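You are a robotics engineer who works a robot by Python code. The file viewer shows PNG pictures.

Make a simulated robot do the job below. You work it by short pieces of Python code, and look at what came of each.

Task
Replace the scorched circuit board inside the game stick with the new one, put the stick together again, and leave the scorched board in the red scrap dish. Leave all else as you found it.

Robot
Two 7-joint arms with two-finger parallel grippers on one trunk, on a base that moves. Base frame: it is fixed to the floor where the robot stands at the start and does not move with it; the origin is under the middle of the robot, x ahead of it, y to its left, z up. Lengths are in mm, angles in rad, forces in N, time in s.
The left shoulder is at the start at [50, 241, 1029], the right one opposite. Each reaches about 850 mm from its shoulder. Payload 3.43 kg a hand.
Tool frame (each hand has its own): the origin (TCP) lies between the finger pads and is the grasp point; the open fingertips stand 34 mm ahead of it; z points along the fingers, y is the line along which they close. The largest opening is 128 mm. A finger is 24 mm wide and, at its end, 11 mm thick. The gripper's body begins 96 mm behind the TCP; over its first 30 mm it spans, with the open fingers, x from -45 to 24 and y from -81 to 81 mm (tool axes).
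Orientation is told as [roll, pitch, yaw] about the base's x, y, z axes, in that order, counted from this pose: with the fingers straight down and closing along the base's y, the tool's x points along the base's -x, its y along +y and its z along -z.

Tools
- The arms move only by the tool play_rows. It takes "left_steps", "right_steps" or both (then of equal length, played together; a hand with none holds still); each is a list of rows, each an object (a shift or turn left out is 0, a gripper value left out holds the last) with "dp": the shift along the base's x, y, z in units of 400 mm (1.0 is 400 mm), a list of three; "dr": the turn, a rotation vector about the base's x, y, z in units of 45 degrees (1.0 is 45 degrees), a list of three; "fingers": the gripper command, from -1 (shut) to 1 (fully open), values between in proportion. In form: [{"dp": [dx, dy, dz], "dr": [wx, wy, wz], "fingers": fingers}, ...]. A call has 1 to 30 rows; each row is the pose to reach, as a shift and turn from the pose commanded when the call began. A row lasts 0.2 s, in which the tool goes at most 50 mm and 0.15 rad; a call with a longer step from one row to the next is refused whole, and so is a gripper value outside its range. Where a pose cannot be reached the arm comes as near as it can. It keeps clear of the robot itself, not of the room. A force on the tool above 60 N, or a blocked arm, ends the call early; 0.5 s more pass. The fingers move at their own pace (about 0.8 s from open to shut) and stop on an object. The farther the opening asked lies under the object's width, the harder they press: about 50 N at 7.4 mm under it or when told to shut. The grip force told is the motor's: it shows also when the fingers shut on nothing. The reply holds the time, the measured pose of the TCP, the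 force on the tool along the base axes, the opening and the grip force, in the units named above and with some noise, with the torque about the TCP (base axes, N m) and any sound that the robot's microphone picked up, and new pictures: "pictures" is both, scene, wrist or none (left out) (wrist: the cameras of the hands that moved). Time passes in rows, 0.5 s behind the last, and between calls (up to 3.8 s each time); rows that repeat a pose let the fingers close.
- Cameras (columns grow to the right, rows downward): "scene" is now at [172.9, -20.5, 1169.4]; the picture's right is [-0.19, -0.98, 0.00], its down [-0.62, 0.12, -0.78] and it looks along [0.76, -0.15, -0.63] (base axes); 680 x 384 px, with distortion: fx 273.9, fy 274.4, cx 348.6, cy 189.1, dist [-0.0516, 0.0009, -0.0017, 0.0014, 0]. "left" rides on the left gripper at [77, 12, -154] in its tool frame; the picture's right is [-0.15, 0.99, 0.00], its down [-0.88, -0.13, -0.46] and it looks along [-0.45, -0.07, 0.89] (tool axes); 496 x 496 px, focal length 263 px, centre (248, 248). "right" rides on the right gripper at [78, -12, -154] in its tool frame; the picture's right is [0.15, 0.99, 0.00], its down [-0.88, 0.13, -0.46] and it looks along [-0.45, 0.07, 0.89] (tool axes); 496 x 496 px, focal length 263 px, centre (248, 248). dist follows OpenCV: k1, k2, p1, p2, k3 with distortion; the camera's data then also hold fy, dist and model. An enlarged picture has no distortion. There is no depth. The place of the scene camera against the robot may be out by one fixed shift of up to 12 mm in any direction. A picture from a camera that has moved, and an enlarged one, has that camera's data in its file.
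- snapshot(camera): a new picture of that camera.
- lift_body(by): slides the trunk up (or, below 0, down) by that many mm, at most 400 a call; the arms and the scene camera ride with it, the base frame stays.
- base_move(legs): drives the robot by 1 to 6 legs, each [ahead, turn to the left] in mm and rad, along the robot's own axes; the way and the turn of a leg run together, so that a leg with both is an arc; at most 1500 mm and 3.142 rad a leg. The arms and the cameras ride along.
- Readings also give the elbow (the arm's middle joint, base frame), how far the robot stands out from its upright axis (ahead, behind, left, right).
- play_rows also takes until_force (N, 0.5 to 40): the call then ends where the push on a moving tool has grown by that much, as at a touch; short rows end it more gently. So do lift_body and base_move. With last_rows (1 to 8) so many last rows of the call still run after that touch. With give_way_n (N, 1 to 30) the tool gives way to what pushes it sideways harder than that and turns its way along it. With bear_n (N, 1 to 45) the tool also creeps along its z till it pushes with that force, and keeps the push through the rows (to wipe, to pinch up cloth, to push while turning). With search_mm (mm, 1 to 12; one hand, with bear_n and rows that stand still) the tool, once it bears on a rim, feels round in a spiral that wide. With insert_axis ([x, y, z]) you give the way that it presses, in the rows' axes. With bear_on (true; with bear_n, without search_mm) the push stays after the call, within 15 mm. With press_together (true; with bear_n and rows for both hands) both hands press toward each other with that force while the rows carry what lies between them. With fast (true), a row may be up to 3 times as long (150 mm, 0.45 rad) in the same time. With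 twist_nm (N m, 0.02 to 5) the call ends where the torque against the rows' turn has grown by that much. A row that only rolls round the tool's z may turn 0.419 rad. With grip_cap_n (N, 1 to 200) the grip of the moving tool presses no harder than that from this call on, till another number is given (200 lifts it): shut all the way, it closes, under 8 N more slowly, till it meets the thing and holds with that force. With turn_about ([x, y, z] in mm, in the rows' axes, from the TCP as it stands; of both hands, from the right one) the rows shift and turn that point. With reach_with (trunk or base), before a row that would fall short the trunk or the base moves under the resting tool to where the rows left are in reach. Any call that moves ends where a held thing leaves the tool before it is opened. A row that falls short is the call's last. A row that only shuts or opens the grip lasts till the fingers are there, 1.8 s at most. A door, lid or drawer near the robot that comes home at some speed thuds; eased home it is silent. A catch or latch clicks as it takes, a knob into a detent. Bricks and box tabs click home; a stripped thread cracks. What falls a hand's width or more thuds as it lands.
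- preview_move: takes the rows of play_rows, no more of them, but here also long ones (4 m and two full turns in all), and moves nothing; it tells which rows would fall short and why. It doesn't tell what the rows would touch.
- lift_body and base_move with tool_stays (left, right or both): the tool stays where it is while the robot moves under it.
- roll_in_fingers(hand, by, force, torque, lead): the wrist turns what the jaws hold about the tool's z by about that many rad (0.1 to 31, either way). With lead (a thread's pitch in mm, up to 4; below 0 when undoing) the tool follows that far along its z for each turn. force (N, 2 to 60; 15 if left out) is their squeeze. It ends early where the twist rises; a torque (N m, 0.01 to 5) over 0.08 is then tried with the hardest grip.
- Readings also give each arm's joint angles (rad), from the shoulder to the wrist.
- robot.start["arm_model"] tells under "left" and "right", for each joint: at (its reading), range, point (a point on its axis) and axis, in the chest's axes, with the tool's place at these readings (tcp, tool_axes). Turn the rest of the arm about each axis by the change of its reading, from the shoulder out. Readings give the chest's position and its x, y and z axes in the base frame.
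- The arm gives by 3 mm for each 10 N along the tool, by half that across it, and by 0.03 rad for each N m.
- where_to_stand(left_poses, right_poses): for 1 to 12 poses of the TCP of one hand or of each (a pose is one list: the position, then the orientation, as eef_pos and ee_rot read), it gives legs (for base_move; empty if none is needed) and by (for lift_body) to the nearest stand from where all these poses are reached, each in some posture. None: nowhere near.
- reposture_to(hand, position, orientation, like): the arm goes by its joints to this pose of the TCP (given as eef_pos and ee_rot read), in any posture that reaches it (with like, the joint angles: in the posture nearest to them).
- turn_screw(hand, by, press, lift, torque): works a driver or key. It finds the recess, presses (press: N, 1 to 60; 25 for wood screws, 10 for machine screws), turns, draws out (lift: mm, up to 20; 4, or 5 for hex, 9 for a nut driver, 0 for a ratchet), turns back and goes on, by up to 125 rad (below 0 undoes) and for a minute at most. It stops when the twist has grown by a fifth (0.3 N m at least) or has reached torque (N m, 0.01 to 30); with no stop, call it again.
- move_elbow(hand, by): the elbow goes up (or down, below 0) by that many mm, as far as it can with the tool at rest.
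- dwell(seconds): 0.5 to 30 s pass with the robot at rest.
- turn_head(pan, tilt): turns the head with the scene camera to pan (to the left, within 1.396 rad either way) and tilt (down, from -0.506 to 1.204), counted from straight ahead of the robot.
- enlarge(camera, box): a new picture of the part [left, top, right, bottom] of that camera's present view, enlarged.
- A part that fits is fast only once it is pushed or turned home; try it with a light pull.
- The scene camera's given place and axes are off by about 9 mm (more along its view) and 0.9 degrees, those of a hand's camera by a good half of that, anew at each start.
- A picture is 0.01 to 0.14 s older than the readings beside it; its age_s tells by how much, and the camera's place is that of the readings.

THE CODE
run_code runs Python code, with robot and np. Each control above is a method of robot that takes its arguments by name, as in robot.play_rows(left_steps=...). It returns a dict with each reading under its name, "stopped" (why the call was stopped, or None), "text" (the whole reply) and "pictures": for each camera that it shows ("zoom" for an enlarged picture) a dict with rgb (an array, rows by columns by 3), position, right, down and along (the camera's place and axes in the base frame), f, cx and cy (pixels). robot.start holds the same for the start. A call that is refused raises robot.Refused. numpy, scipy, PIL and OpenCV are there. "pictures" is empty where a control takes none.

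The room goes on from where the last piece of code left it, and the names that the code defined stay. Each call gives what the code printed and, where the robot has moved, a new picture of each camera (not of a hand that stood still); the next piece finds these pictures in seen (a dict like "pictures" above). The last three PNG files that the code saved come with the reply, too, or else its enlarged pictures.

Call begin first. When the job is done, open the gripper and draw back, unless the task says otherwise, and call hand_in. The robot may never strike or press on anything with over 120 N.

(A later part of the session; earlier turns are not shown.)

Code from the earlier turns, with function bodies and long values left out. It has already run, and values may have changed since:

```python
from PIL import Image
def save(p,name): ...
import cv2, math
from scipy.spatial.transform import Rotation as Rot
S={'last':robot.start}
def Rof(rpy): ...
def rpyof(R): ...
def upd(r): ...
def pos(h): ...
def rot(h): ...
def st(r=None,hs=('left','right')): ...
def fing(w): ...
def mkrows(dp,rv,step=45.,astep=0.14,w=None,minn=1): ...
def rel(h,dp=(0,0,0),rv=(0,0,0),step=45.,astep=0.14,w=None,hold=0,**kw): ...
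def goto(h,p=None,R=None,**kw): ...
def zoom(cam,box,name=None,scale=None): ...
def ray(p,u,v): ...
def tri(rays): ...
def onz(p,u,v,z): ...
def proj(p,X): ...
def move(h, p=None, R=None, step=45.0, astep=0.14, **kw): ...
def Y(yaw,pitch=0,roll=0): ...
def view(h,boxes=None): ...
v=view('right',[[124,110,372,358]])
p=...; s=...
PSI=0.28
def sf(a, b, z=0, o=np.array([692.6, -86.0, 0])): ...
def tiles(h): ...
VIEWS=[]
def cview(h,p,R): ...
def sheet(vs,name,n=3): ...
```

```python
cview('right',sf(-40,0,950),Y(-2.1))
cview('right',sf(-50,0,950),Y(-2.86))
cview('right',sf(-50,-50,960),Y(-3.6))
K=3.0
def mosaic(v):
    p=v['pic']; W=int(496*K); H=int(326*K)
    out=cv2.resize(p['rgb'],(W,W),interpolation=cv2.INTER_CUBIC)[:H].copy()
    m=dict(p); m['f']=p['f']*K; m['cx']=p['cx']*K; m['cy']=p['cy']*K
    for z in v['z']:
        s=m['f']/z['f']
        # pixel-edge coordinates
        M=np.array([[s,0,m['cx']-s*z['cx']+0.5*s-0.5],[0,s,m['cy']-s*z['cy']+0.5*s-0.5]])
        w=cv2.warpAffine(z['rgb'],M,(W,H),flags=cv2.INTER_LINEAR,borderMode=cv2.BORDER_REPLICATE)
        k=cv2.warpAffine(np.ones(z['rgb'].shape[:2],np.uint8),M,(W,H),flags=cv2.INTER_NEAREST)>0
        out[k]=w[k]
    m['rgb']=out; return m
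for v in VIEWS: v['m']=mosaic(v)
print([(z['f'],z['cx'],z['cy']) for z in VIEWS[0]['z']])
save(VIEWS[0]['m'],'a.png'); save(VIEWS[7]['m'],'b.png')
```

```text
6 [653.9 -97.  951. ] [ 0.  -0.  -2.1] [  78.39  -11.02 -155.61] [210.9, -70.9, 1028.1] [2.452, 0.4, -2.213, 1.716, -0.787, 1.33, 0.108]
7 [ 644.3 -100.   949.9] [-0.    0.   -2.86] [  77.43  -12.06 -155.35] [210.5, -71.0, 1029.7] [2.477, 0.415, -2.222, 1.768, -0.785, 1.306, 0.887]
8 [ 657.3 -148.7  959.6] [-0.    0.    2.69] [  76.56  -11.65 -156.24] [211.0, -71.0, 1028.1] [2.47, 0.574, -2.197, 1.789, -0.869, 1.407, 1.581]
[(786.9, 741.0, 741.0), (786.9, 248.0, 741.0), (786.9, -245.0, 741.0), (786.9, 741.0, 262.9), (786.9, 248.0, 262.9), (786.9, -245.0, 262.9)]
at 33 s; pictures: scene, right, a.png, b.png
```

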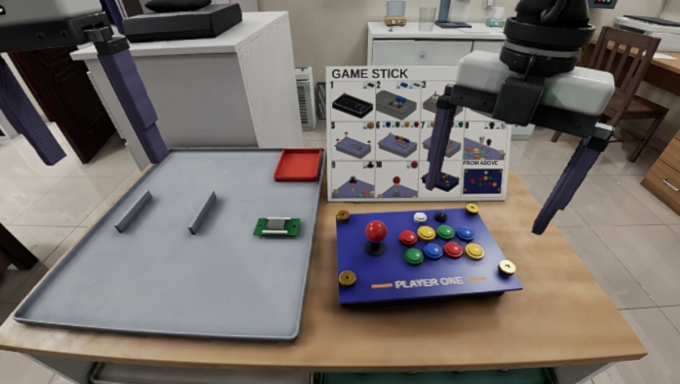

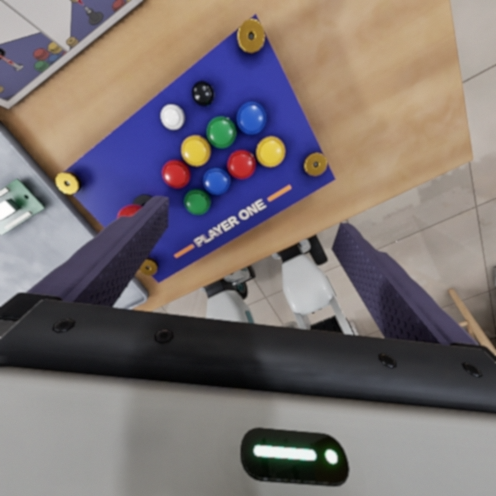

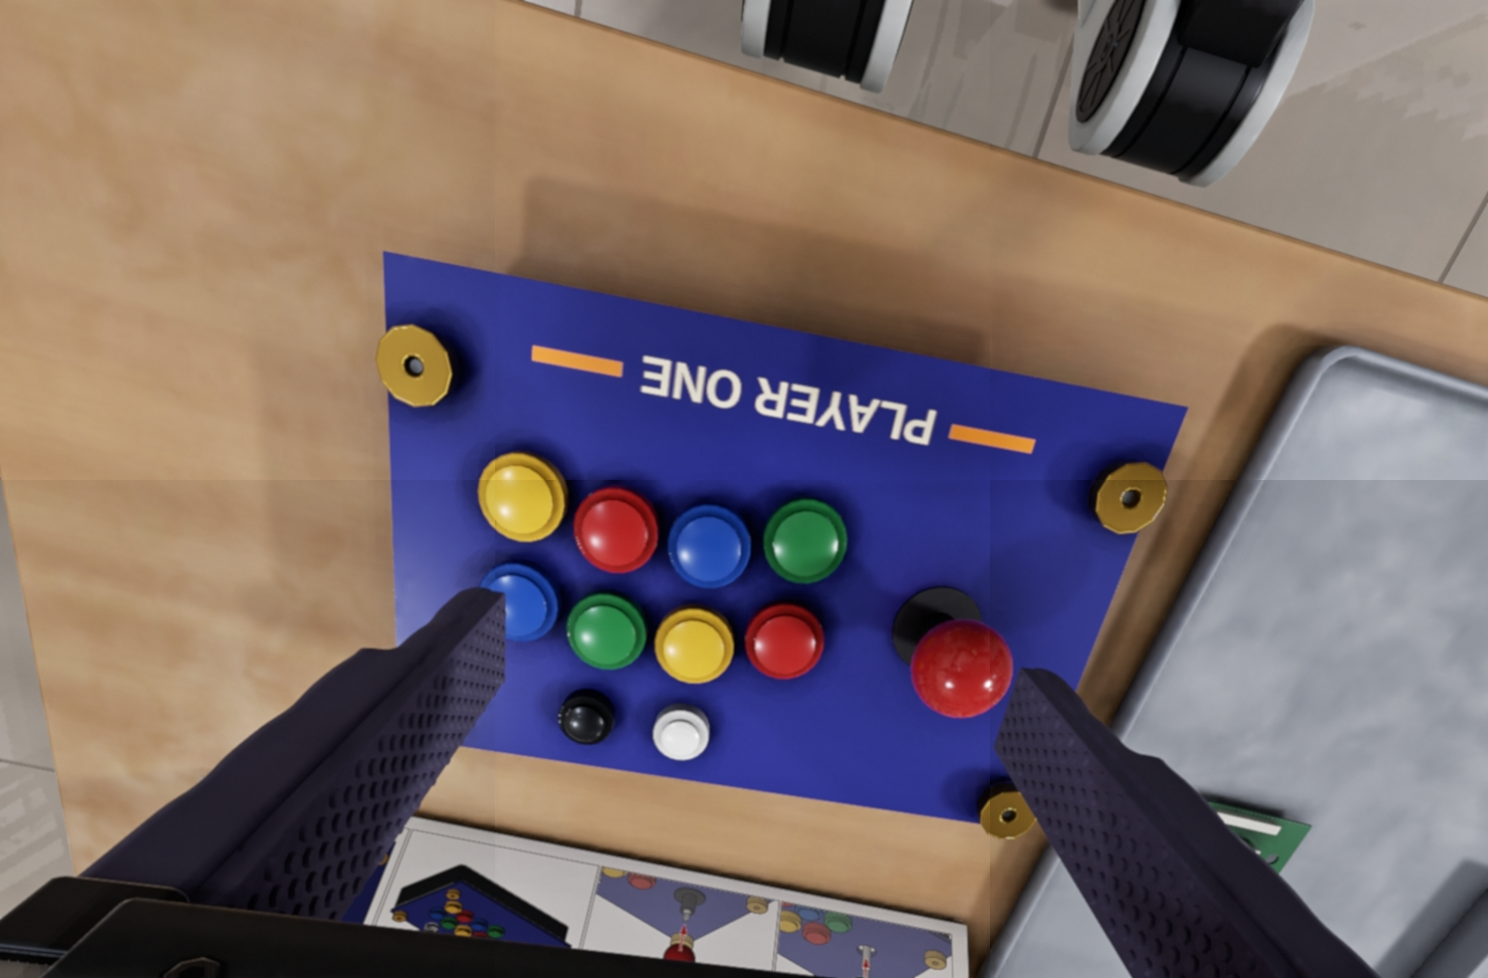

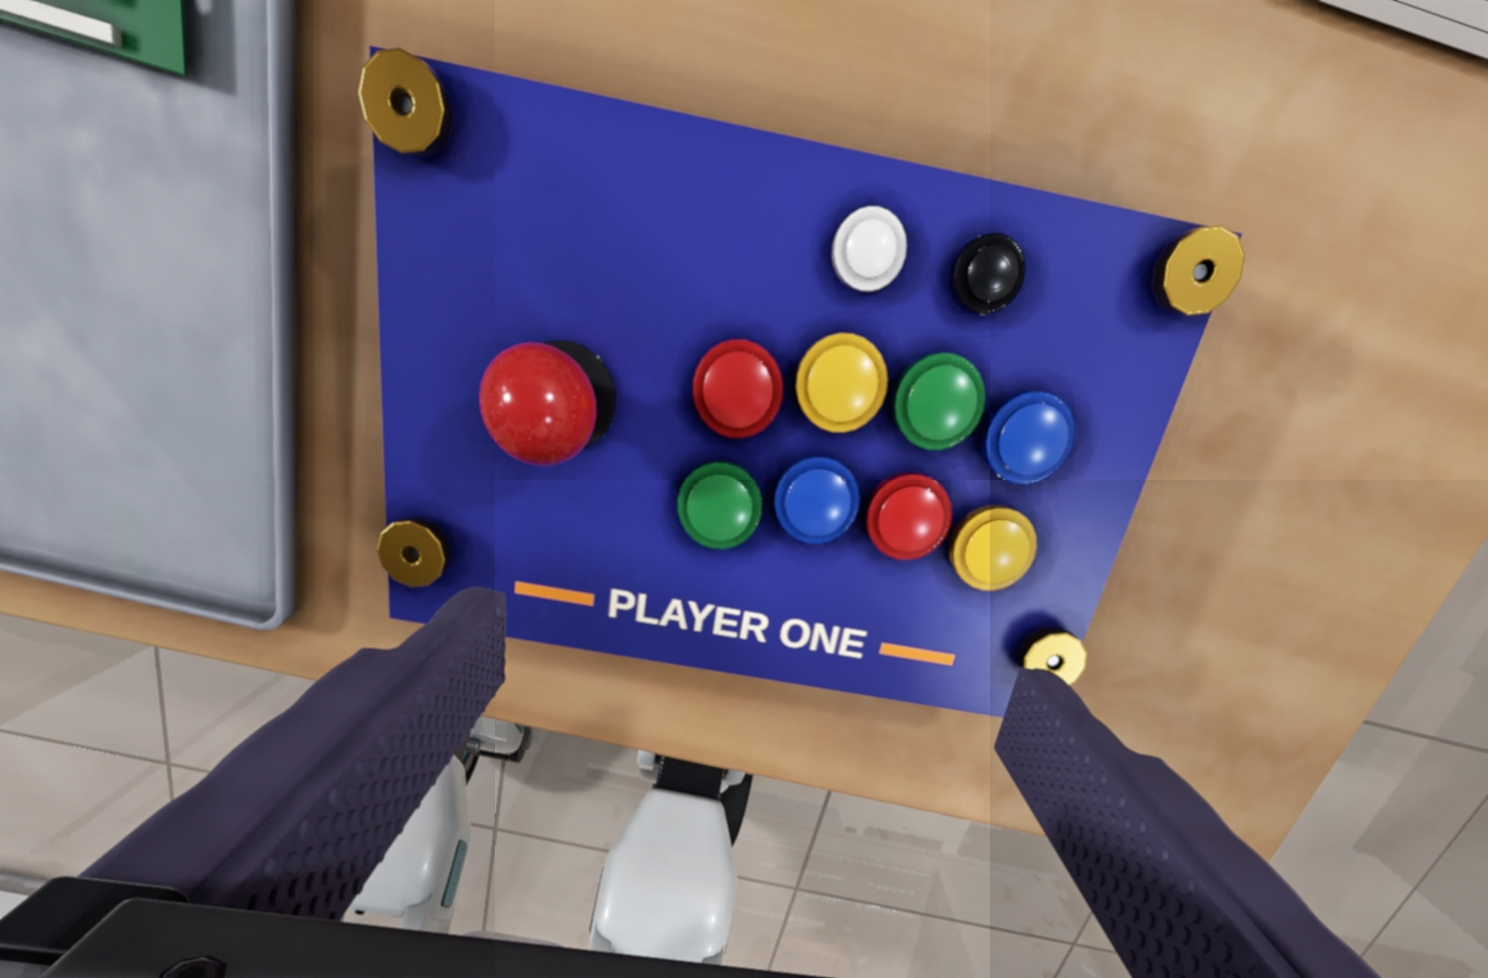

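```python
from scipy.optimize import least_squares
from scipy import ndimage as ndi
m0,m7=VIEWS[0]['m'],VIEWS[7]['m']
a0=dict(nFR=(414,366),nFL=(1130,497),nBL=(1008,815),cFL=(1188,407),SR=(577,361),SL=(992,439),ball=(962,668))
a7=dict(nBL=(401,100),nBR=(1203,271),nFL=(411,554),nFR=(1053,661),cBL=(370,45),cBR=(1243,234),cFL=(390,618),SL=(554,593),SR=(917,655),ball=(538,403))
P={}
for k in a0:
    P[k],e=tri([ray(m0,*a0[k]),ray(m7,*a7[k])]); print(k,P[k],e)
P['nBR']=onz(m7,*a7['nBR'],P['nFR'][2]);P['cBL']=onz(m7,*a7['cBL'],P['cFL'][2]);P['cBR']=onz(m7,*a7['cBR'],P['cFL'][2]);P['cFR']=onz(m0,383,251,P['cFL'][2])
def det(m,k,uv,win=30):
    im=m['rgb'].astype(float); H,W=im.shape[:2]
    u,v=int(round(uv[0])),int(round(uv[1]))
    if k[0]=='S': win=75
    if k[0]=='n': win=65
    if k=='ball': win=100
    if not(12<u<W-12 and 12<v<H-12): return None
    x0,y0=max(0,u-win),max(0,v-win)
    c=im[y0:v+win,x0:u+win]; Rr,G,B=c[...,0],c[...,1],c[...,2]
    if k[0]=='S' or k=='ball':
        mk=(Rr-B>25)&(Rr>120)&(G<0.85*Rr) if k[0]=='S' else ndi.binary_fill_holes((Rr>1.8*G)&(Rr>1.3*B)&(Rr>60))
        lab,n=ndi.label(mk); best=None
        for i in range(1,n+1):
            yy,xx=np.nonzero(lab==i)
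            if len(xx)<300: continue
            q=np.array([xx.mean()+x0+.5,yy.mean()+y0+.5]); d=np.linalg.norm(q-uv)
            if best is None or d<best[0]: best=(d,q)
        return best[1] if best and best[0]<30 else None
    if k[0]=='n':
        br=(Rr-B)/(Rr+1)
        mk=(br>0.2)&(Rr>60)
        hole=ndi.binary_fill_holes(mk)&~mk
        lab,n=ndi.label(hole); best=None
        for i in range(1,n+1):
            yy,xx=np.nonzero(lab==i)
            if not 80<len(xx)<900: continue
            q=np.array([xx.mean()+x0+.5,yy.mean()+y0+.5]); d=np.linalg.norm(q-uv)
            if best is None or d<best[0]: best=(d,q)
        return best[1] if best and best[0]<30 else None
    if k[0]=='c':
        g=cv2.GaussianBlur((im[...,2]-im[...,0]).astype(np.float32),(0,0),1.0)
        hr=cv2.cornerHarris(np.ascontiguousarray(g[y0:v+win,x0:u+win]),7,3,0.04)
        hr[:5]=0;hr[-5:]=0;hr[:,:5]=0;hr[:,-5:]=0
        j=np.unravel_index(hr.argmax(),hr.shape)
        q=cv2.cornerSubPix(g,np.array([[[j[1]+x0,j[0]+y0]]],np.float32),(7,7),(-1,-1),(3,40,0.01))[0,0]+.5
        return q.astype(float)
def crops(items,name,n=11,w=40,s=1.6):
    ims=[]
    for m,q,lab in items:
        if q is None: ims.append(np.zeros((int(2*w*s),int(2*w*s),3),np.uint8)); continue
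        M=np.array([[s,0,w*s-s*(q[0]-.5)-.5],[0,s,w*s-s*(q[1]-.5)-.5]])
        c=cv2.warpAffine(m['rgb'],M,(int(2*w*s),int(2*w*s)),flags=cv2.INTER_CUBIC)
        cv2.drawMarker(c,(int(w*s),int(w*s)),(0,255,0),cv2.MARKER_CROSS,9,1); cv2.putText(c,lab,(2,12),0,0.45,(255,255,255),1)
        ims.append(c)
    while len(ims)%n: ims.append(ims[0]*0)
    Image.fromarray(np.vstack([np.hstack(ims[i:i+n]) for i in range(0,len(ims),n)])).save(name)
OBS={};items=[]
for i,v in enumerate(VIEWS):
    for k in P:
        q=det(v['m'],k,proj(v['m'],P[k])); items.append((v['m'],q,'%d %s'%(i,k)))
        if q is not None: OBS[i,k]=q
crops(items,'a.png')
```

```text
nFR [ 658.45 -230.61  794.19] [3.58, 3.58]
nFL [590.29  24.63 795.42] [3.72, 3.72]
nBL [729.64  63.63 790.72] [3.84, 3.84]
cFL [554.89  29.66 783.93] [3.93, 3.93]
SR [ 634.27 -180.78  784.61] [4.1, 4.1]
SL [594.42 -30.04 784.07] [4.14, 4.14]
ball [668.21  -9.36 825.4 ] [4.34, 4.34]
at 33 s; pictures: a.png
```

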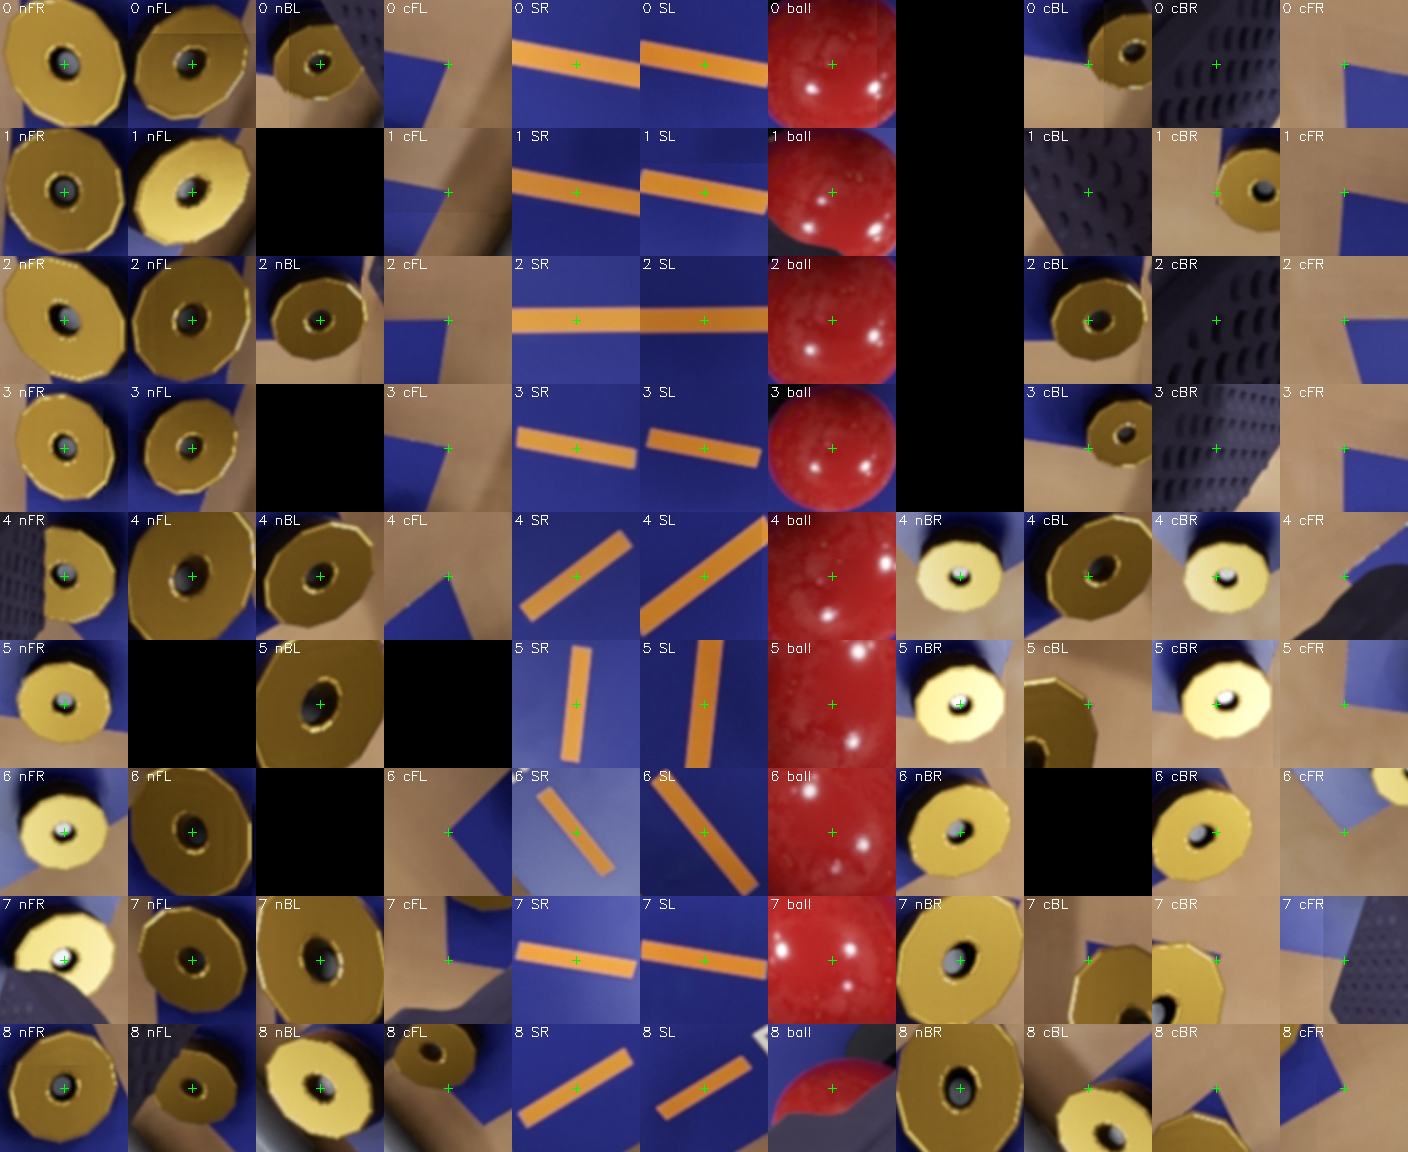

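```python
for key in list(OBS):
    i,k=key
    if k in('cBL','cBR') or key in [(4,'cFR'),(7,'cFR'),(8,'cFL'),(1,'ball'),(8,'ball')]: del OBS[key]
OBS[7,'cBL']=np.array([370.,45]);OBS[7,'cBR']=np.array([1243.,234])
names=[k for k in P if k not in('cBL','cBR')]
def camR(p): return np.array([p['right'],p['down'],p['along']],float).T
NOM={}
for h in('left','right'):
    p=robot.start['pictures'][h]; Rt=Rof(robot.start[h+'_ee_rot'])
    NOM[h]=(Rt.T@(p['position']-np.array(robot.start[h+'_eef_pos'])),Rt.T@camR(p)); print(h,NOM[h][0])
for v in VIEWS: print(Rot.from_matrix((v['R']@NOM['right'][1]).T@camR(v['pic'])).as_rotvec()*1000, end=' ')
print()
def pose_of(v,mode,h):
    if mode=='A': return np.array(v['pic']['position']),camR(v['pic'])
    return v['p']+v['R']@NOM[h][0],v['R']@NOM[h][1]
def fit(mode,views,obs,names,P0,h,usef=False,fixed=None):
    def res(x):
        out=[]
        dR=Rot.from_rotvec(x[3:6]/1000).as_matrix()
        for (i,k),q in obs.items():
            if k not in names: continue
            v=views[i]; o,Rc=pose_of(v,mode,h); o=o+Rc@x[:3]; Rc=Rc@dR
            j=names.index(k); X=x[7+3*j:10+3*j] if fixed is None else fixed[k]
            c=Rc.T@(X-o); m=v['m']; f=m['f']*(1+(x[6]/1000 if usef else 0))
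            out+=[(m['cx']+f*c[0]/c[2]-q[0])*c[2]/f,(m['cy']+f*c[1]/c[2]-q[1])*c[2]/f]
        out+=list(x[:3]/30)+list(x[3:6]/50)+[x[6]/100]
        return np.array(out)
    x0=np.concatenate([np.zeros(7)]+([P0[k] for k in names] if fixed is None else []))
    s=least_squares(res,x0,loss='soft_l1',f_scale=1.0)
    print(mode,'rms mm',np.sqrt(np.mean(s.fun[:-7]**2)),'mount',s.x[:7])
    return s
for usef in (False,True):
  for mode in 'AB':
    s=fit(mode,VIEWS,OBS,names,P,'right',usef)
    print({k:s.x[7+3*j:10+3*j] for j,k in enumerate(names)})
```

```text
left [  77.74   12.53 -153.51]
right [  78.63  -11.74 -155.44]
[-0.44  1.33 -3.09] [ 0.91  1.74 -2.35] [ 1.07  0.77 -1.58] [ 0.56  2.06 -2.21] [ 0.04 -2.93 -4.57] [ 0.23 -2.32 -3.72] [ 2.89 -0.51 -3.67] [ 0.27  0.58 -1.61] [-0.58 -0.58 -2.82] 
A rms mm 0.6557684909732975 mount [-5.71 -3.03  7.86 -5.71  3.47  3.95 -0.  ]
{'nFR': array([ 657.56, -225.04,  799.66]), 'nFL': array([593.47,  20.64, 799.49]), 'nBL': array([725.77,  55.27, 800.48]), 'cFL': array([558.69,  26.11, 785.65]), 'SR': array([ 634.69, -177.69,  786.8 ]), 'SL': array([596.53, -31.81, 786.2 ]), 'ball': array([668.45, -12.13, 826.29]), 'nBR': array([ 790.11, -190.08,  800.18]), 'cFR': array([ 630.04, -246.48,  786.51])}
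B rms mm 0.4785463917369385 mount [ -6.56  14.35 -24.53  -6.45   8.03  -7.51  -0.  ]
{'nFR': array([ 659.34, -225.15,  837.16]), 'nFL': array([592.8 ,  19.25, 837.12]), 'nBL': array([724.86,  55.74, 836.66]), 'cFL': array([558.23,  24.18, 824.18]), 'SR': array([ 636.03, -178.08,  824.51]), 'SL': array([596.55, -33.04, 824.07]), 'ball': array([667.82, -12.72, 864.46]), 'nBR': array([ 791.2 , -188.97,  837.87]), 'cFR': array([ 632.34, -246.8 ,  824.57])}
A rms mm 0.6512734566416798 mount [-5.58 -4.8   9.45 -6.01  2.91  4.54  6.01]
{'nFR': array([ 657.46, -224.97,  796.06]), 'nFL': array([593.58,  20.66, 795.79]), 'nBL': array([726.  ,  55.37, 796.53]), 'cFL': array([558.84,  26.11, 782.08]), 'SR': array([ 634.65, -177.6 ,  783.29]), 'SL': array([596.62, -31.82, 782.62]), 'ball': array([668.57, -12.05, 822.43]), 'nBR': array([ 790.15, -190.3 ,  796.25]), 'cFR': array([ 629.95, -246.4 ,  782.87])}
B rms mm 0.4722265394734583 mount [ -6.64  15.23 -24.6   -6.38   8.36  -7.89  -5.73]
{'nFR': array([ 659.41, -225.2 ,  838.96]), 'nFL': array([592.73,  19.23, 839.01]), 'nBL': array([724.69,  55.63, 838.78]), 'cFL': array([558.14,  24.16, 825.97]), 'SR': array([ 636.06, -178.15,  826.22]), 'SL': array([596.5 , -33.05, 825.87]), 'ball': array([667.74, -12.82, 866.47]), 'nBR': array([ 791.11, -188.79,  840.01]), 'cFR': array([ 632.42, -246.86,  826.39])}
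at 33 s; pictures: none, as the robot has not moved
```

```python
r=move('right',[620,-300,930],Y(0.28),w=0); 
r=move('right',[620,-300,830],Y(0.28)); st(hs=['right'])
r=rel('right',[0,0,-70],step=4,until_force=2.5); st(hs=['right'])
r=upd(robot.dwell(seconds=0.5)); st(hs=['right'])
```

```text
right p [633.9, -251.9, 939.6] rpy [0.007, 0.001, 1.075] F [0.3, -0.3, -0.6] M [0.02, 0.01, 0.01] w 0.1 g 38.4
t 36.7 stopped None ['right hand out of reach, approached as far as the arm can: row 1 (row 1: joint 3, 7 at its end (1 is at the shoulder); short by 20.0 mm and 0.122 rad)', "right joints allow a turn about the tool's z of: [0.0, -6.283]"]
right p [635.6, -251.4, 925.1] rpy [0.013, 0.007, 1.085] F [0.0, -0.2, 0.0] M [-0.04, 0.03, -0.01] w 0.1 g 38.4
t 37.9 stopped None ['right hand out of reach, approached as far as the arm can: row 5 (row 5: joint 3, 7 at its end (1 is at the shoulder); short by 5.0 mm and 0.017 rad)', "right joints allow a turn about the tool's z of: [0.0, -6.283]"]
right p [635.7, -251.4, 925.2] rpy [0.013, 0.007, 1.085] F [-0.2, -0.5, -0.4] M [0.0, 0.0, -0.01] w 0.1 g 38.3
t 38.4 stopped None []
at 38 s; pictures: scene, right
```

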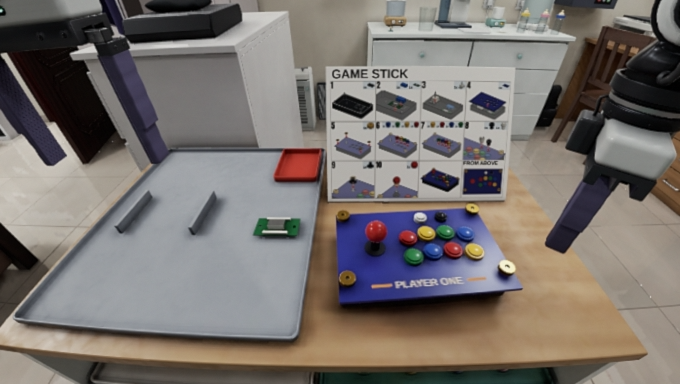

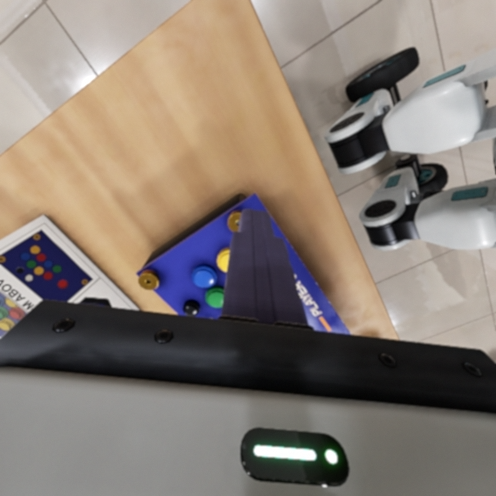

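```python
class Halt(Exception): pass
def rel(h,dp=(0,0,0),rv=(0,0,0),step=45.,astep=0.14,w=None,hold=0,ok=False,**kw):
    rows=mkrows(dp,rv,step,astep,w)
    rows+= [rows[-1]]*hold
    if len(rows)>30: raise Exception('too many rows %d'%len(rows))
    r=upd(robot.play_rows(**{h+'_steps':rows},**kw))
    bad=('out of reach' in r['text']) or (r['stopped'] and not('until_force' in kw or 'twist_nm' in kw or 'bear_n' in kw))
    if bad and not ok:
        st(r,[h]); raise Halt('move fell short')
    return r
r=rel('right',[0,0,25],[0,0,2.7],ok=True); st(hs=['right']); print(r['right_joint angles'])
r=rel('right',[0,0,0],[0,0,2.7]); st(hs=['right']); print(r['right_joint angles'])
r=move('right',[620,-300,930],Y(0.28)); st(hs=['right']); print(r['right_joint angles'],r['right_elbow'])
```

```text
right p [635.7, -250.7, 950.6] rpy [0.019, 0.006, -2.501] F [-0.3, -0.3, 0.3] M [-0.01, 0.05, -0.03] w 0.1 g 38.9
t 42.9 stopped None ["right joints allow a turn about the tool's z of: [2.618, -3.491]"]
[2.344, 1.0, -1.96, 2.002, -1.114, 1.667, 0.51]
right p [635.7, -250.5, 951.0] rpy [0.018, 0.001, 0.199] F [-0.5, -0.6, 0.3] M [0.01, 0.02, -0.03] w 0.1 g 38.5
t 47.4 stopped None ["right joints allow a turn about the tool's z of: [5.411, -0.873]"]
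[2.126, 1.044, -1.702, 1.99, -1.161, 1.763, -2.162]
right p [619.5, -299.0, 928.8] rpy [0.002, -0.002, 0.279] F [-0.7, 0.5, 0.2] M [-0.02, -0.03, -0.04] w 0.1 g 38.8
t 48.3 stopped None ["right joints allow a turn about the tool's z of: [5.411, -0.698]"]
[2.105, 1.222, -1.698, 2.096, -1.22, 1.799, -2.309] [474.2, -552.4, 1092.1]
at 48 s; pictures: scene, right
```

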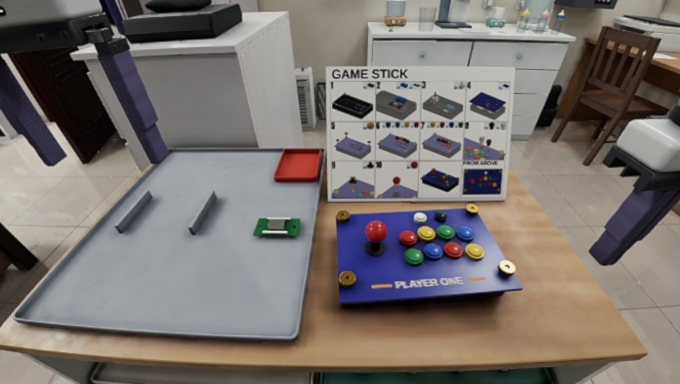

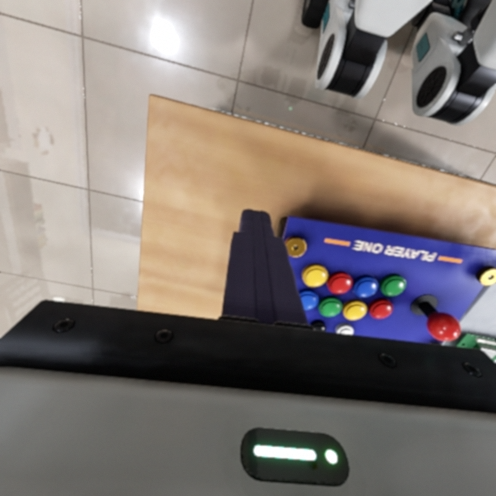

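```python
r=move('right',[665,-310,830],Y(0.28)); st(hs=['right'])
r=rel('right',[0,0,-70],step=3,until_force=2.5); st(hs=['right'])
r=upd(robot.dwell(seconds=0.5)); st(hs=['right'])
```

```text
right p [666.8, -312.1, 830.2] rpy [0.002, 0.001, 0.278] F [-0.2, -0.2, -0.3] M [0.03, 0.01, -0.02] w 0.1 g 38.7
t 49.4 stopped None ["right joints allow a turn about the tool's z of: [5.411, -0.524]"]
right p [665.6, -310.1, 773.8] rpy [0.0, -0.001, 0.278] F [0.4, 0.5, 0.1] M [0.0, 0.02, 0.02] w 0.1 g 38.3
t 54.1 stopped stopped in row 21 (right hand): the force on the tool changed by as much as was asked; the commanded pose now lies on the row's line, as far along as the tool got ["right joints allow a turn about the tool's z of: [5.411, -0.524]", "stopped in row 21 (right hand): the force on the tool changed by as much as was asked; the commanded pose now lies on the row's line, as far along as the tool got"]
right p [665.6, -310.2, 773.8] rpy [0.0, -0.001, 0.278] F [-0.2, 1.3, 0.1] M [-0.01, -0.01, -0.01] w 0.1 g 38.4
t 54.6 stopped None []
at 55 s; pictures: scene, right
```

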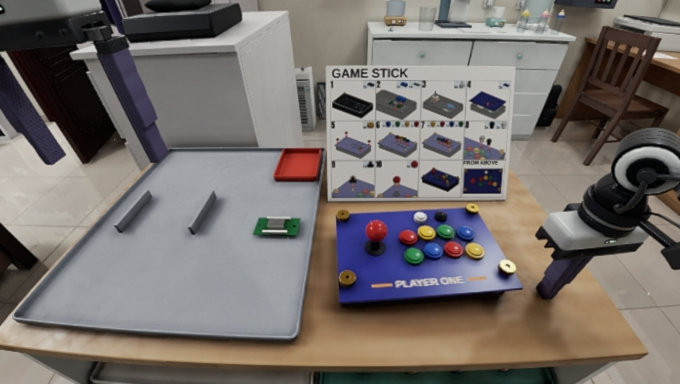

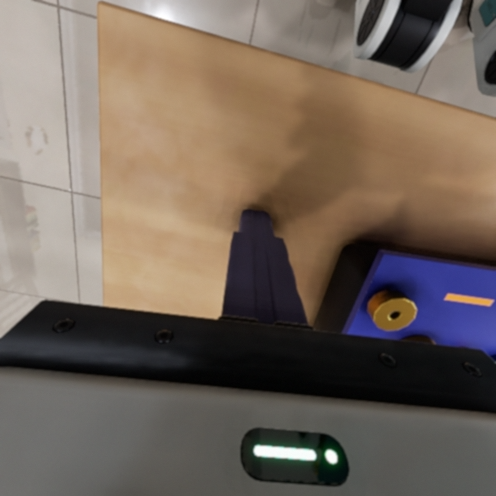

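```python
def F(h,t=0.6):
    r=upd(robot.dwell(seconds=t)); return np.array(r[h+'_ft_force']),np.array(r[h+'_moment'])
for i in range(3):
    r=rel('right',[0,0,-0.5]); print(F('right')[0],pos('right'))
vt=view('right',tiles('right')); vt['m']=mosaic(vt)
r=rel('right',[0,0,110])
r=move('right',[625,-110,880],Y(0.28))
r=move('right',[625,-110,845],Y(0.28))
r=rel('right',[0,0,-30],step=1.5,until_force=2.5); print(F('right')[0],pos('right'))
for i in range(3):
    r=rel('right',[0,0,-0.5]); print(F('right')[0],pos('right'))
vp=view('right',tiles('right')); vp['m']=mosaic(vp)
r=rel('right',[0,0,80])
save(vp['m'],'a.png')
```

```text
[-1.3  1.6  3.1] [ 665.6 -310.5  773.8]
[-1.4  2.5  3.4] [ 665.7 -310.6  773.8]
[0.2 3.1 2.9] [ 665.7 -310.6  773.8]
[ 0.3 -0.1  0.7] [ 626.  -109.6  830.2]
[ 0.8 -0.8  2.8] [ 626.  -109.6  830.2]
[0.1 0.4 1.8] [ 626.  -109.6  830.2]
[ 0.  -1.4  2.7] [ 626.  -109.6  830.2]
at 69 s; pictures: scene, right, a.png
```

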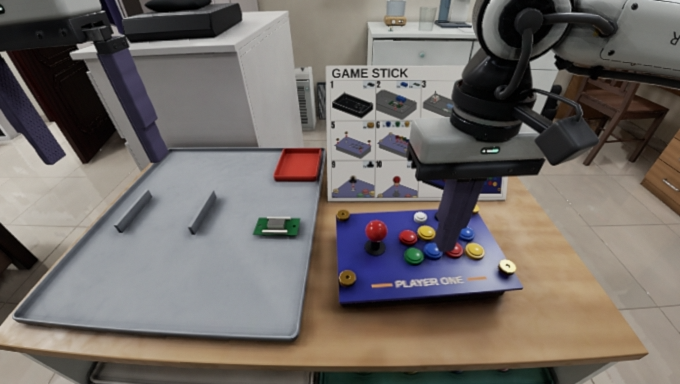

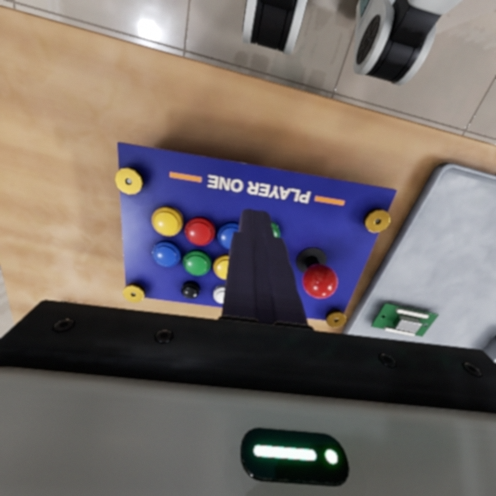

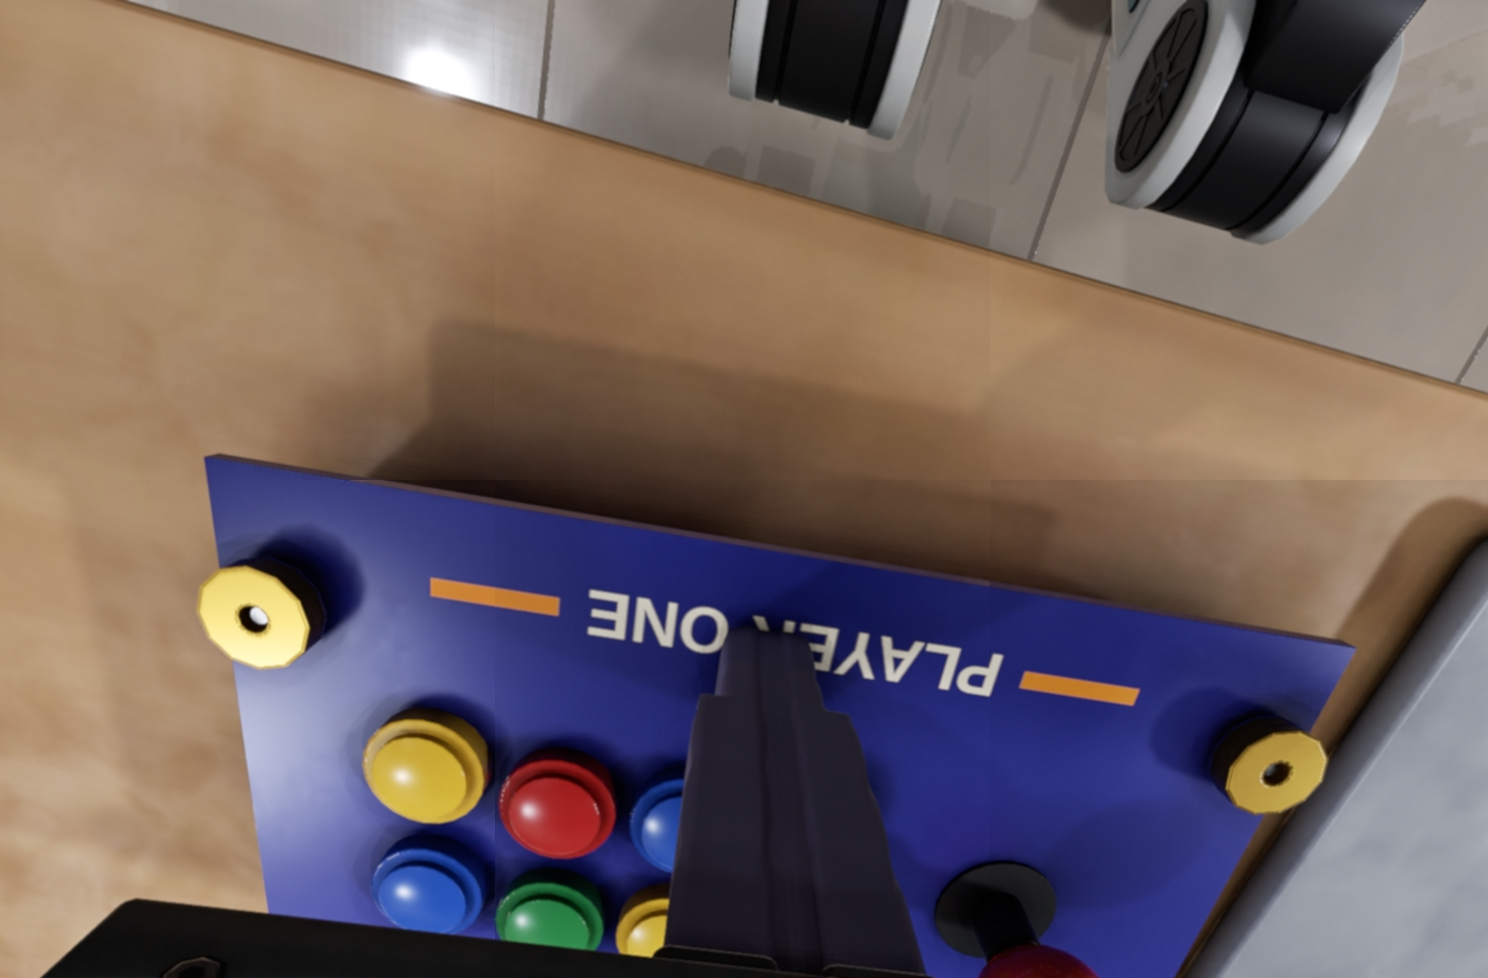

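```python
ZT=739.8; ZP=796.2
NOM['right']=(np.array([78.1,-11.7,-155.5]),NOM['right'][1])
def pose_of(v,mode,h):
    oa,Ra=np.array(v['pic']['position']),camR(v['pic'])
    ob,Rb=v['p']+v['R']@NOM[h][0],v['R']@NOM[h][1]
    if mode=='A': return oa,Ra
    if mode=='B': return ob,Rb
    if mode=='C': return (oa+ob)/2, Rot.from_matrix([Ra,Rb]).mean().as_matrix()
    if mode=='D': return ob,Ra
    if mode=='E': return oa,Rb
def fit(mode,views,obs,names,P0,h,zfix={},fixed=None,pr=True):
    def res(x):
        out=[]
        dR=Rot.from_rotvec(x[3:6]/1000).as_matrix()
        for (i,k),q in obs.items():
            if k not in names: continue
            v=views[i]; o,Rc=pose_of(v,mode,h); o=o+Rc@x[:3]; Rc=Rc@dR
            j=names.index(k); X=x[6+3*j:9+3*j] if fixed is None else fixed[k]
            c=Rc.T@(X-o); m=v['m']; f=m['f']
            out+=[(m['cx']+f*c[0]/c[2]-q[0])*c[2]/f,(m['cy']+f*c[1]/c[2]-q[1])*c[2]/f]
        for k,z in zfix.items(): out.append(3*(x[6+3*names.index(k)+2]-z))
        out+=list(x[:3]/30)+list(x[3:6]/50)
        return np.array(out)
    x0=np.concatenate([np.zeros(6)]+([P0[k] for k in names] if fixed is None else []))
    s=least_squares(res,x0,loss='soft_l1',f_scale=1.0)
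    if pr: print(mode,'rms mm',np.sqrt(np.mean(s.fun[:-6]**2)),'mount',s.x[:6])
    return s
zf={'SL':ZP,'SR':ZP,'cFL':ZP,'cFR':ZP}
s=fit('B',VIEWS,OBS,names,P,'right',zf)
CAL={'right':('B',s.x[:6])}
P={k:s.x[6+3*j:9+3*j] for j,k in enumerate(names)}
def cal(v,pic=None):
    h=v['h']; mode,x=CAL[h]; o,Rc=pose_of(v,mode,h); o=o+Rc@x[:3]; Rc=Rc@Rot.from_rotvec(x[3:6]/1000).as_matrix()
    m=dict(pic if pic is not None else v['m']); m['position']=o; m['right'],m['down'],m['along']=Rc.T
    return m
items=[]
for i in (9,10):
    m=cal(VIEWS[i])
    for k in ['nFR','nFL','SR','SL','cFR','cFL']:
        q=det(m,k,proj(m,P[k])); items.append((m,q,'%d %s'%(i,k)))
        if q is not None: print(i,k,(q-proj(m,P[k]))); 
        if q is not None and np.linalg.norm(q-proj(m,P[k]))<12: OBS[i,k]=q
crops(items,'a.png',n=6)
for mode in 'ABCDE':
    s=fit(mode,VIEWS,OBS,names,P,'right',zf)
    print({k:s.x[6+3*j:9+3*j].round(1).tolist() for j,k in enumerate(names)})
```

```text
B rms mm 0.4925959076984337 mount [-6.37  0.78  0.22 -7.2   6.93 -5.2 ]
9 nFR [11.29  2.51]
9 SR [10.59  2.62]
9 cFR [10.89 -1.89]
10 nFR [-1.59 -5.08]
10 nFL [ 7.09 -0.69]
10 SR [-0.89 -3.58]
10 SL [ 3.79 -1.8 ]
10 cFR [-1.72 -6.95]
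10 cFL [ 8.78 -2.16]
A rms mm 0.6824281296288437 mount [-4.6  -0.2   1.52 -8.8   1.94 -1.88]
{'nFR': [658.2, -224.1, 809.5], 'nFL': [593.4, 19.4, 808.4], 'nBL': [724.4, 54.2, 810.1], 'cFL': [559.2, 24.1, 796.1], 'SR': [635.4, -177.4, 796.2], 'SL': [596.8, -32.9, 796.2], 'ball': [668.0, -12.6, 835.1], 'nBR': [789.6, -188.9, 809.4], 'cFR': [631.1, -245.7, 796.2]}
B rms mm 0.53012129042106 mount [-6.96  2.11  2.14 -1.84  8.5  -4.49]
{'nFR': [659.0, -224.6, 809.1], 'nFL': [593.5, 18.8, 809.1], 'nBL': [725.0, 54.8, 808.5], 'cFL': [558.9, 24.0, 796.2], 'SR': [636.0, -177.7, 796.2], 'SL': [597.1, -33.3, 796.2], 'ball': [667.9, -13.5, 837.2], 'nBR': [790.5, -189.2, 809.1], 'cFR': [632.0, -246.2, 796.2]}
C rms mm 0.45434809974724316 mount [-5.91  1.03  1.85 -5.12  5.49 -3.07]
{'nFR': [658.6, -224.4, 809.2], 'nFL': [593.4, 19.1, 809.0], 'nBL': [724.7, 54.6, 809.2], 'cFL': [559.1, 24.1, 796.2], 'SR': [635.7, -177.6, 796.2], 'SL': [597.0, -33.1, 796.2], 'ball': [668.0, -13.1, 836.2], 'nBR': [790.0, -189.1, 809.2], 'cFR': [631.6, -246.0, 796.2]}
D rms mm 0.5319952568635453 mount [-6.31  2.37  2.15 -1.35  6.55 -2.31]
{'nFR': [658.9, -224.3, 809.2], 'nFL': [593.3, 19.2, 808.9], 'nBL': [725.0, 54.8, 808.3], 'cFL': [558.8, 24.3, 796.2], 'SR': [635.8, -177.5, 796.2], 'SL': [596.9, -33.0, 796.2], 'ball': [667.9, -13.3, 836.7], 'nBR': [790.6, -189.5, 808.0], 'cFR': [631.9, -245.9, 796.2]}
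E rms mm 0.6380390121085957 mount [-5.53 -0.49  1.45 -9.54  4.39 -4.13]
{'nFR': [658.4, -224.4, 809.3], 'nFL': [593.5, 19.0, 808.8], 'nBL': [724.4, 54.3, 810.3], 'cFL': [559.3, 23.9, 796.2], 'SR': [635.6, -177.6, 796.2], 'SL': [597.0, -33.1, 796.2], 'ball': [668.0, -12.9, 836.2], 'nBR': [789.4, -188.5, 810.5], 'cFR': [631.4, -246.1, 796.2]}
at 69 s; pictures: a.png
```

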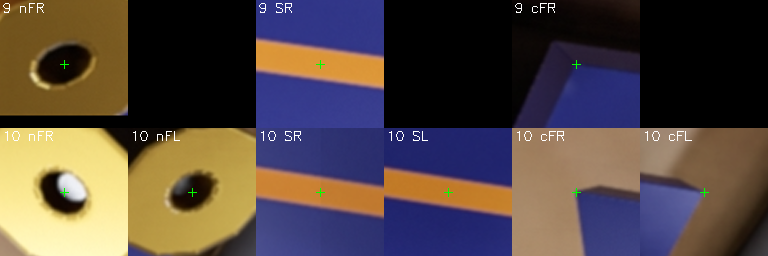

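```python
s=fit('C',VIEWS,OBS,names,P,'right',zf)
CAL={'right':('C',s.x[:6])}
P={k:s.x[6+3*j:9+3*j] for j,k in enumerate(names)}
PSI=0.262; O=np.array([691.7,-84.95,0])
def sf(a,b,z=0): return O+np.array([a*np.cos(PSI)-b*np.sin(PSI),a*np.sin(PSI)+b*np.cos(PSI),z])
def tosf(X):
    d=np.array(X,float)-O; return np.array([d[0]*np.cos(PSI)+d[1]*np.sin(PSI),-d[0]*np.sin(PSI)+d[1]*np.cos(PSI),d[2]])
for k in P: print(k,tosf(P[k]))
def ortho(m,z,a=(-110,90),b=(-150,150),s=4.,grid=10,marks=[],lab=20):
    # up = +a, left = +b
    W=int((b[1]-b[0])*s);H=int((a[1]-a[0])*s)
    bb,aa=np.meshgrid(b[1]-(np.arange(W)+.5)/s,a[1]-(np.arange(H)+.5)/s)
    X=np.stack([O[0]+aa*np.cos(PSI)-bb*np.sin(PSI),O[1]+aa*np.sin(PSI)+bb*np.cos(PSI),aa*0+z],-1)-m['position']
    zz=X@m['along']
    u=m['cx']+m['f']*(X@m['right'])/zz-.5; v=m['cy']+m['f']*(X@m['down'])/zz-.5
    im=cv2.remap(m['rgb'],u.astype(np.float32),v.astype(np.float32),cv2.INTER_CUBIC)
    if grid:
        for ai in range(int(np.ceil(a[0]/grid))*grid,int(a[1])+1,grid):
            for bi in range(int(np.ceil(b[0]/grid))*grid,int(b[1])+1,grid):
                cv2.circle(im,(int((b[1]-bi)*s),int((a[1]-ai)*s)),1,(0,255,255),-1)
            if ai%lab==0: cv2.putText(im,str(ai),(0,int((a[1]-ai)*s)+4),0,0.45,(255,255,0),1)
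        for bi in range(int(np.ceil(b[0]/lab))*lab,int(b[1])+1,lab): cv2.putText(im,str(bi),(int((b[1]-bi)*s)-12,12),0,0.45,(255,255,0),1)
    for mk in marks:
        c=(int(round((b[1]-mk[1])*s*8-4)),int(round((a[1]-mk[0])*s*8-4)))
        if len(mk)>2: cv2.circle(im,c,int(mk[2]*s*8),(0,255,0),1,cv2.LINE_AA,3)
        cv2.drawMarker(im,(int(round(c[0]/8)),int(round(c[1]/8))),(0,255,0),cv2.MARKER_CROSS,7,1)
    return im
def sv(im,name): Image.fromarray(im).save(name)
sv(ortho(cal(VIEWS[7]),ZP),'a.png')
sv(ortho(cal(VIEWS[7]),809.2,marks=[(68,126,12.5),(68,-126,12.5),(-68,126,12.5),(-68,-126,12.5)]),'b.png')
zoom('scene',[325,195,530,320],'c.png',1.5)
```

```text
C rms mm 0.45434809974724316 mount [-5.91  1.03  1.85 -5.12  5.49 -3.07]
nFR [ -68.05 -126.1   809.23]
nFL [-67.97 125.9  809.  ]
nBL [ 68.05 126.19 809.23]
cFL [-99.87 139.65 796.18]
SR [-78.06 -74.95 796.24]
SL [-78.07  74.64 796.17]
ball [ -4.28  75.59 836.23]
nBR [  68.   -126.02  809.22]
cFR [ -99.76 -139.97  796.21]
at 69 s; pictures: a.png, b.png, c.png
```

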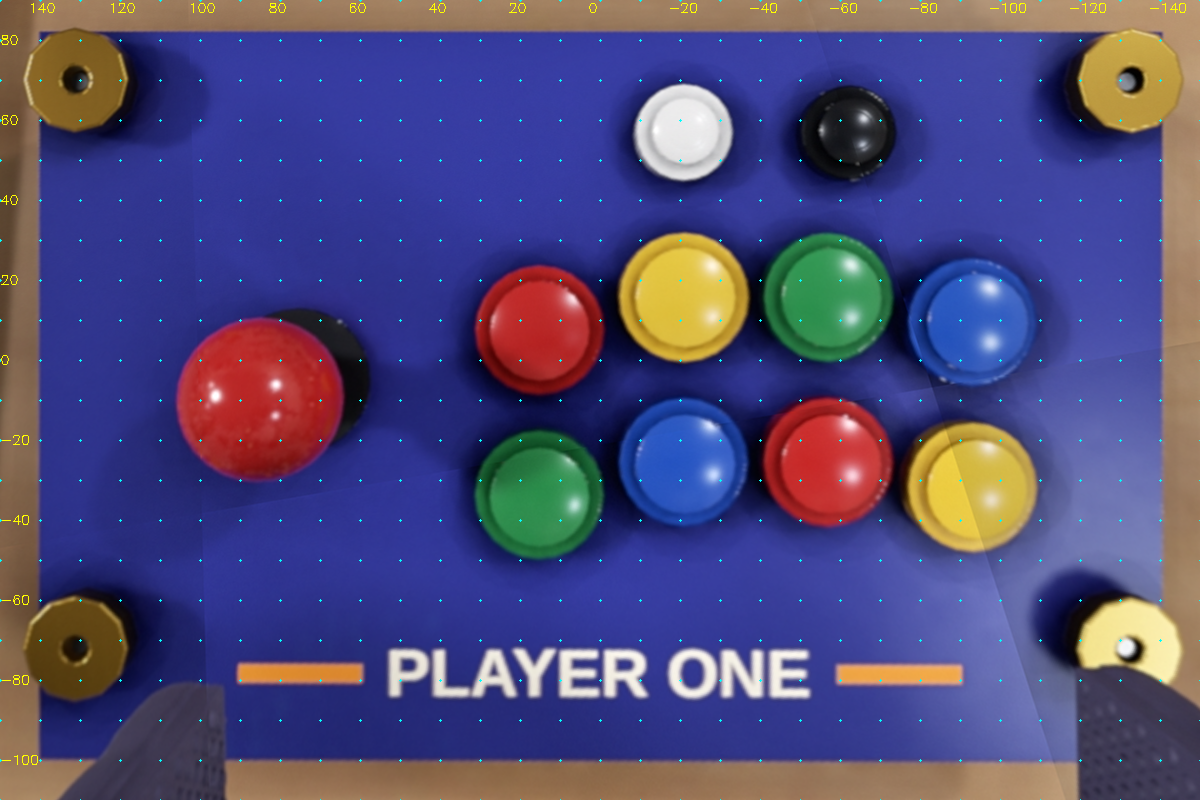

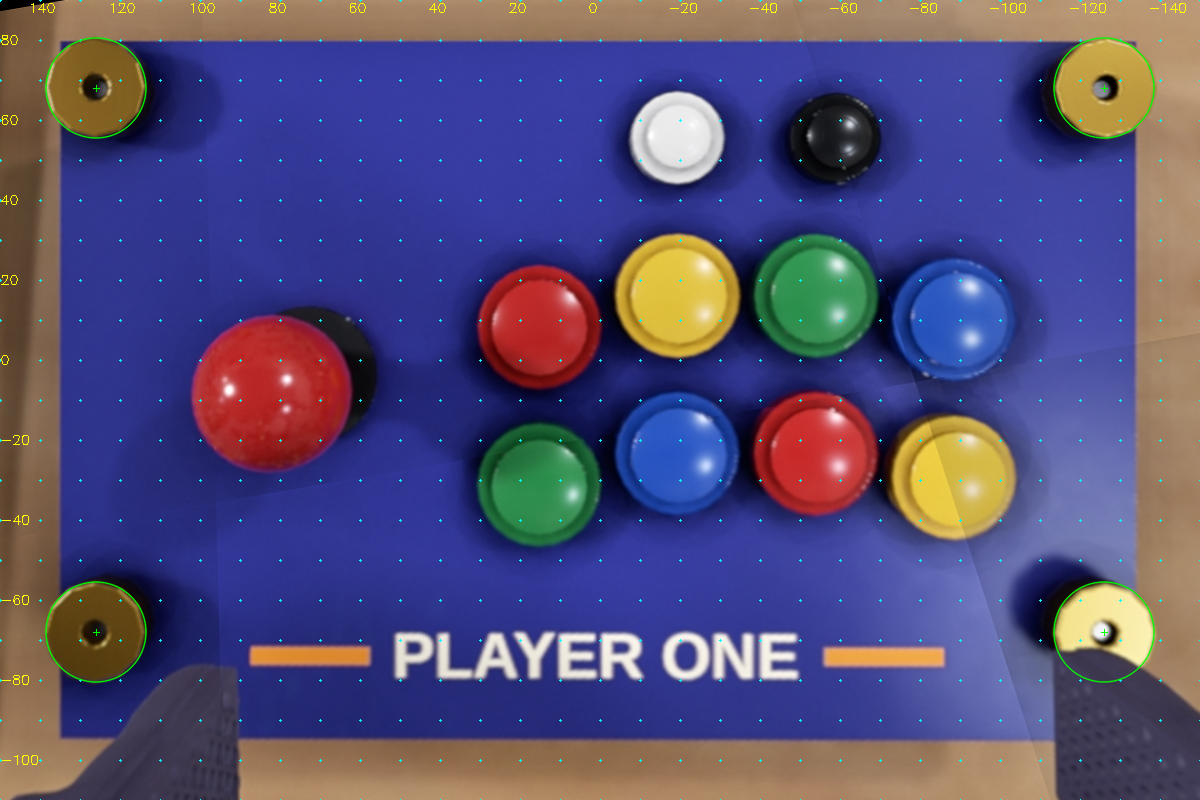

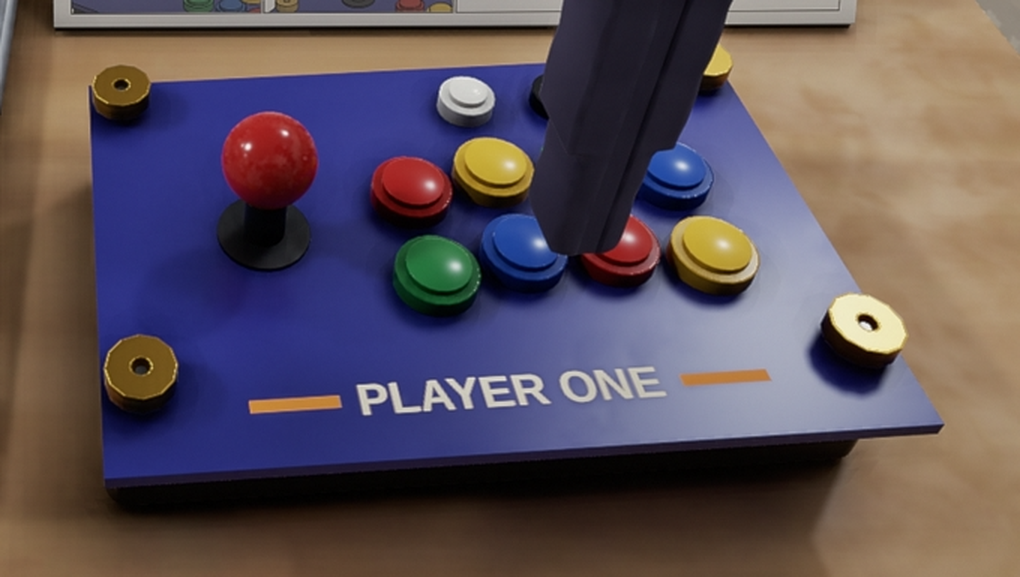

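```python
sv(ortho(cal(VIEWS[3]),ZT,a=(-240,200),b=(-380,300),s=2,grid=20,lab=40),'a.png')
sv(ortho(cal(VIEWS[9]),ZT,a=(-240,0),b=(-380,0),s=3,grid=10,lab=20),'b.png')
save(VIEWS[9]['m'],'c.png')
```

```text
at 69 s; pictures: a.png, b.png, c.png
```

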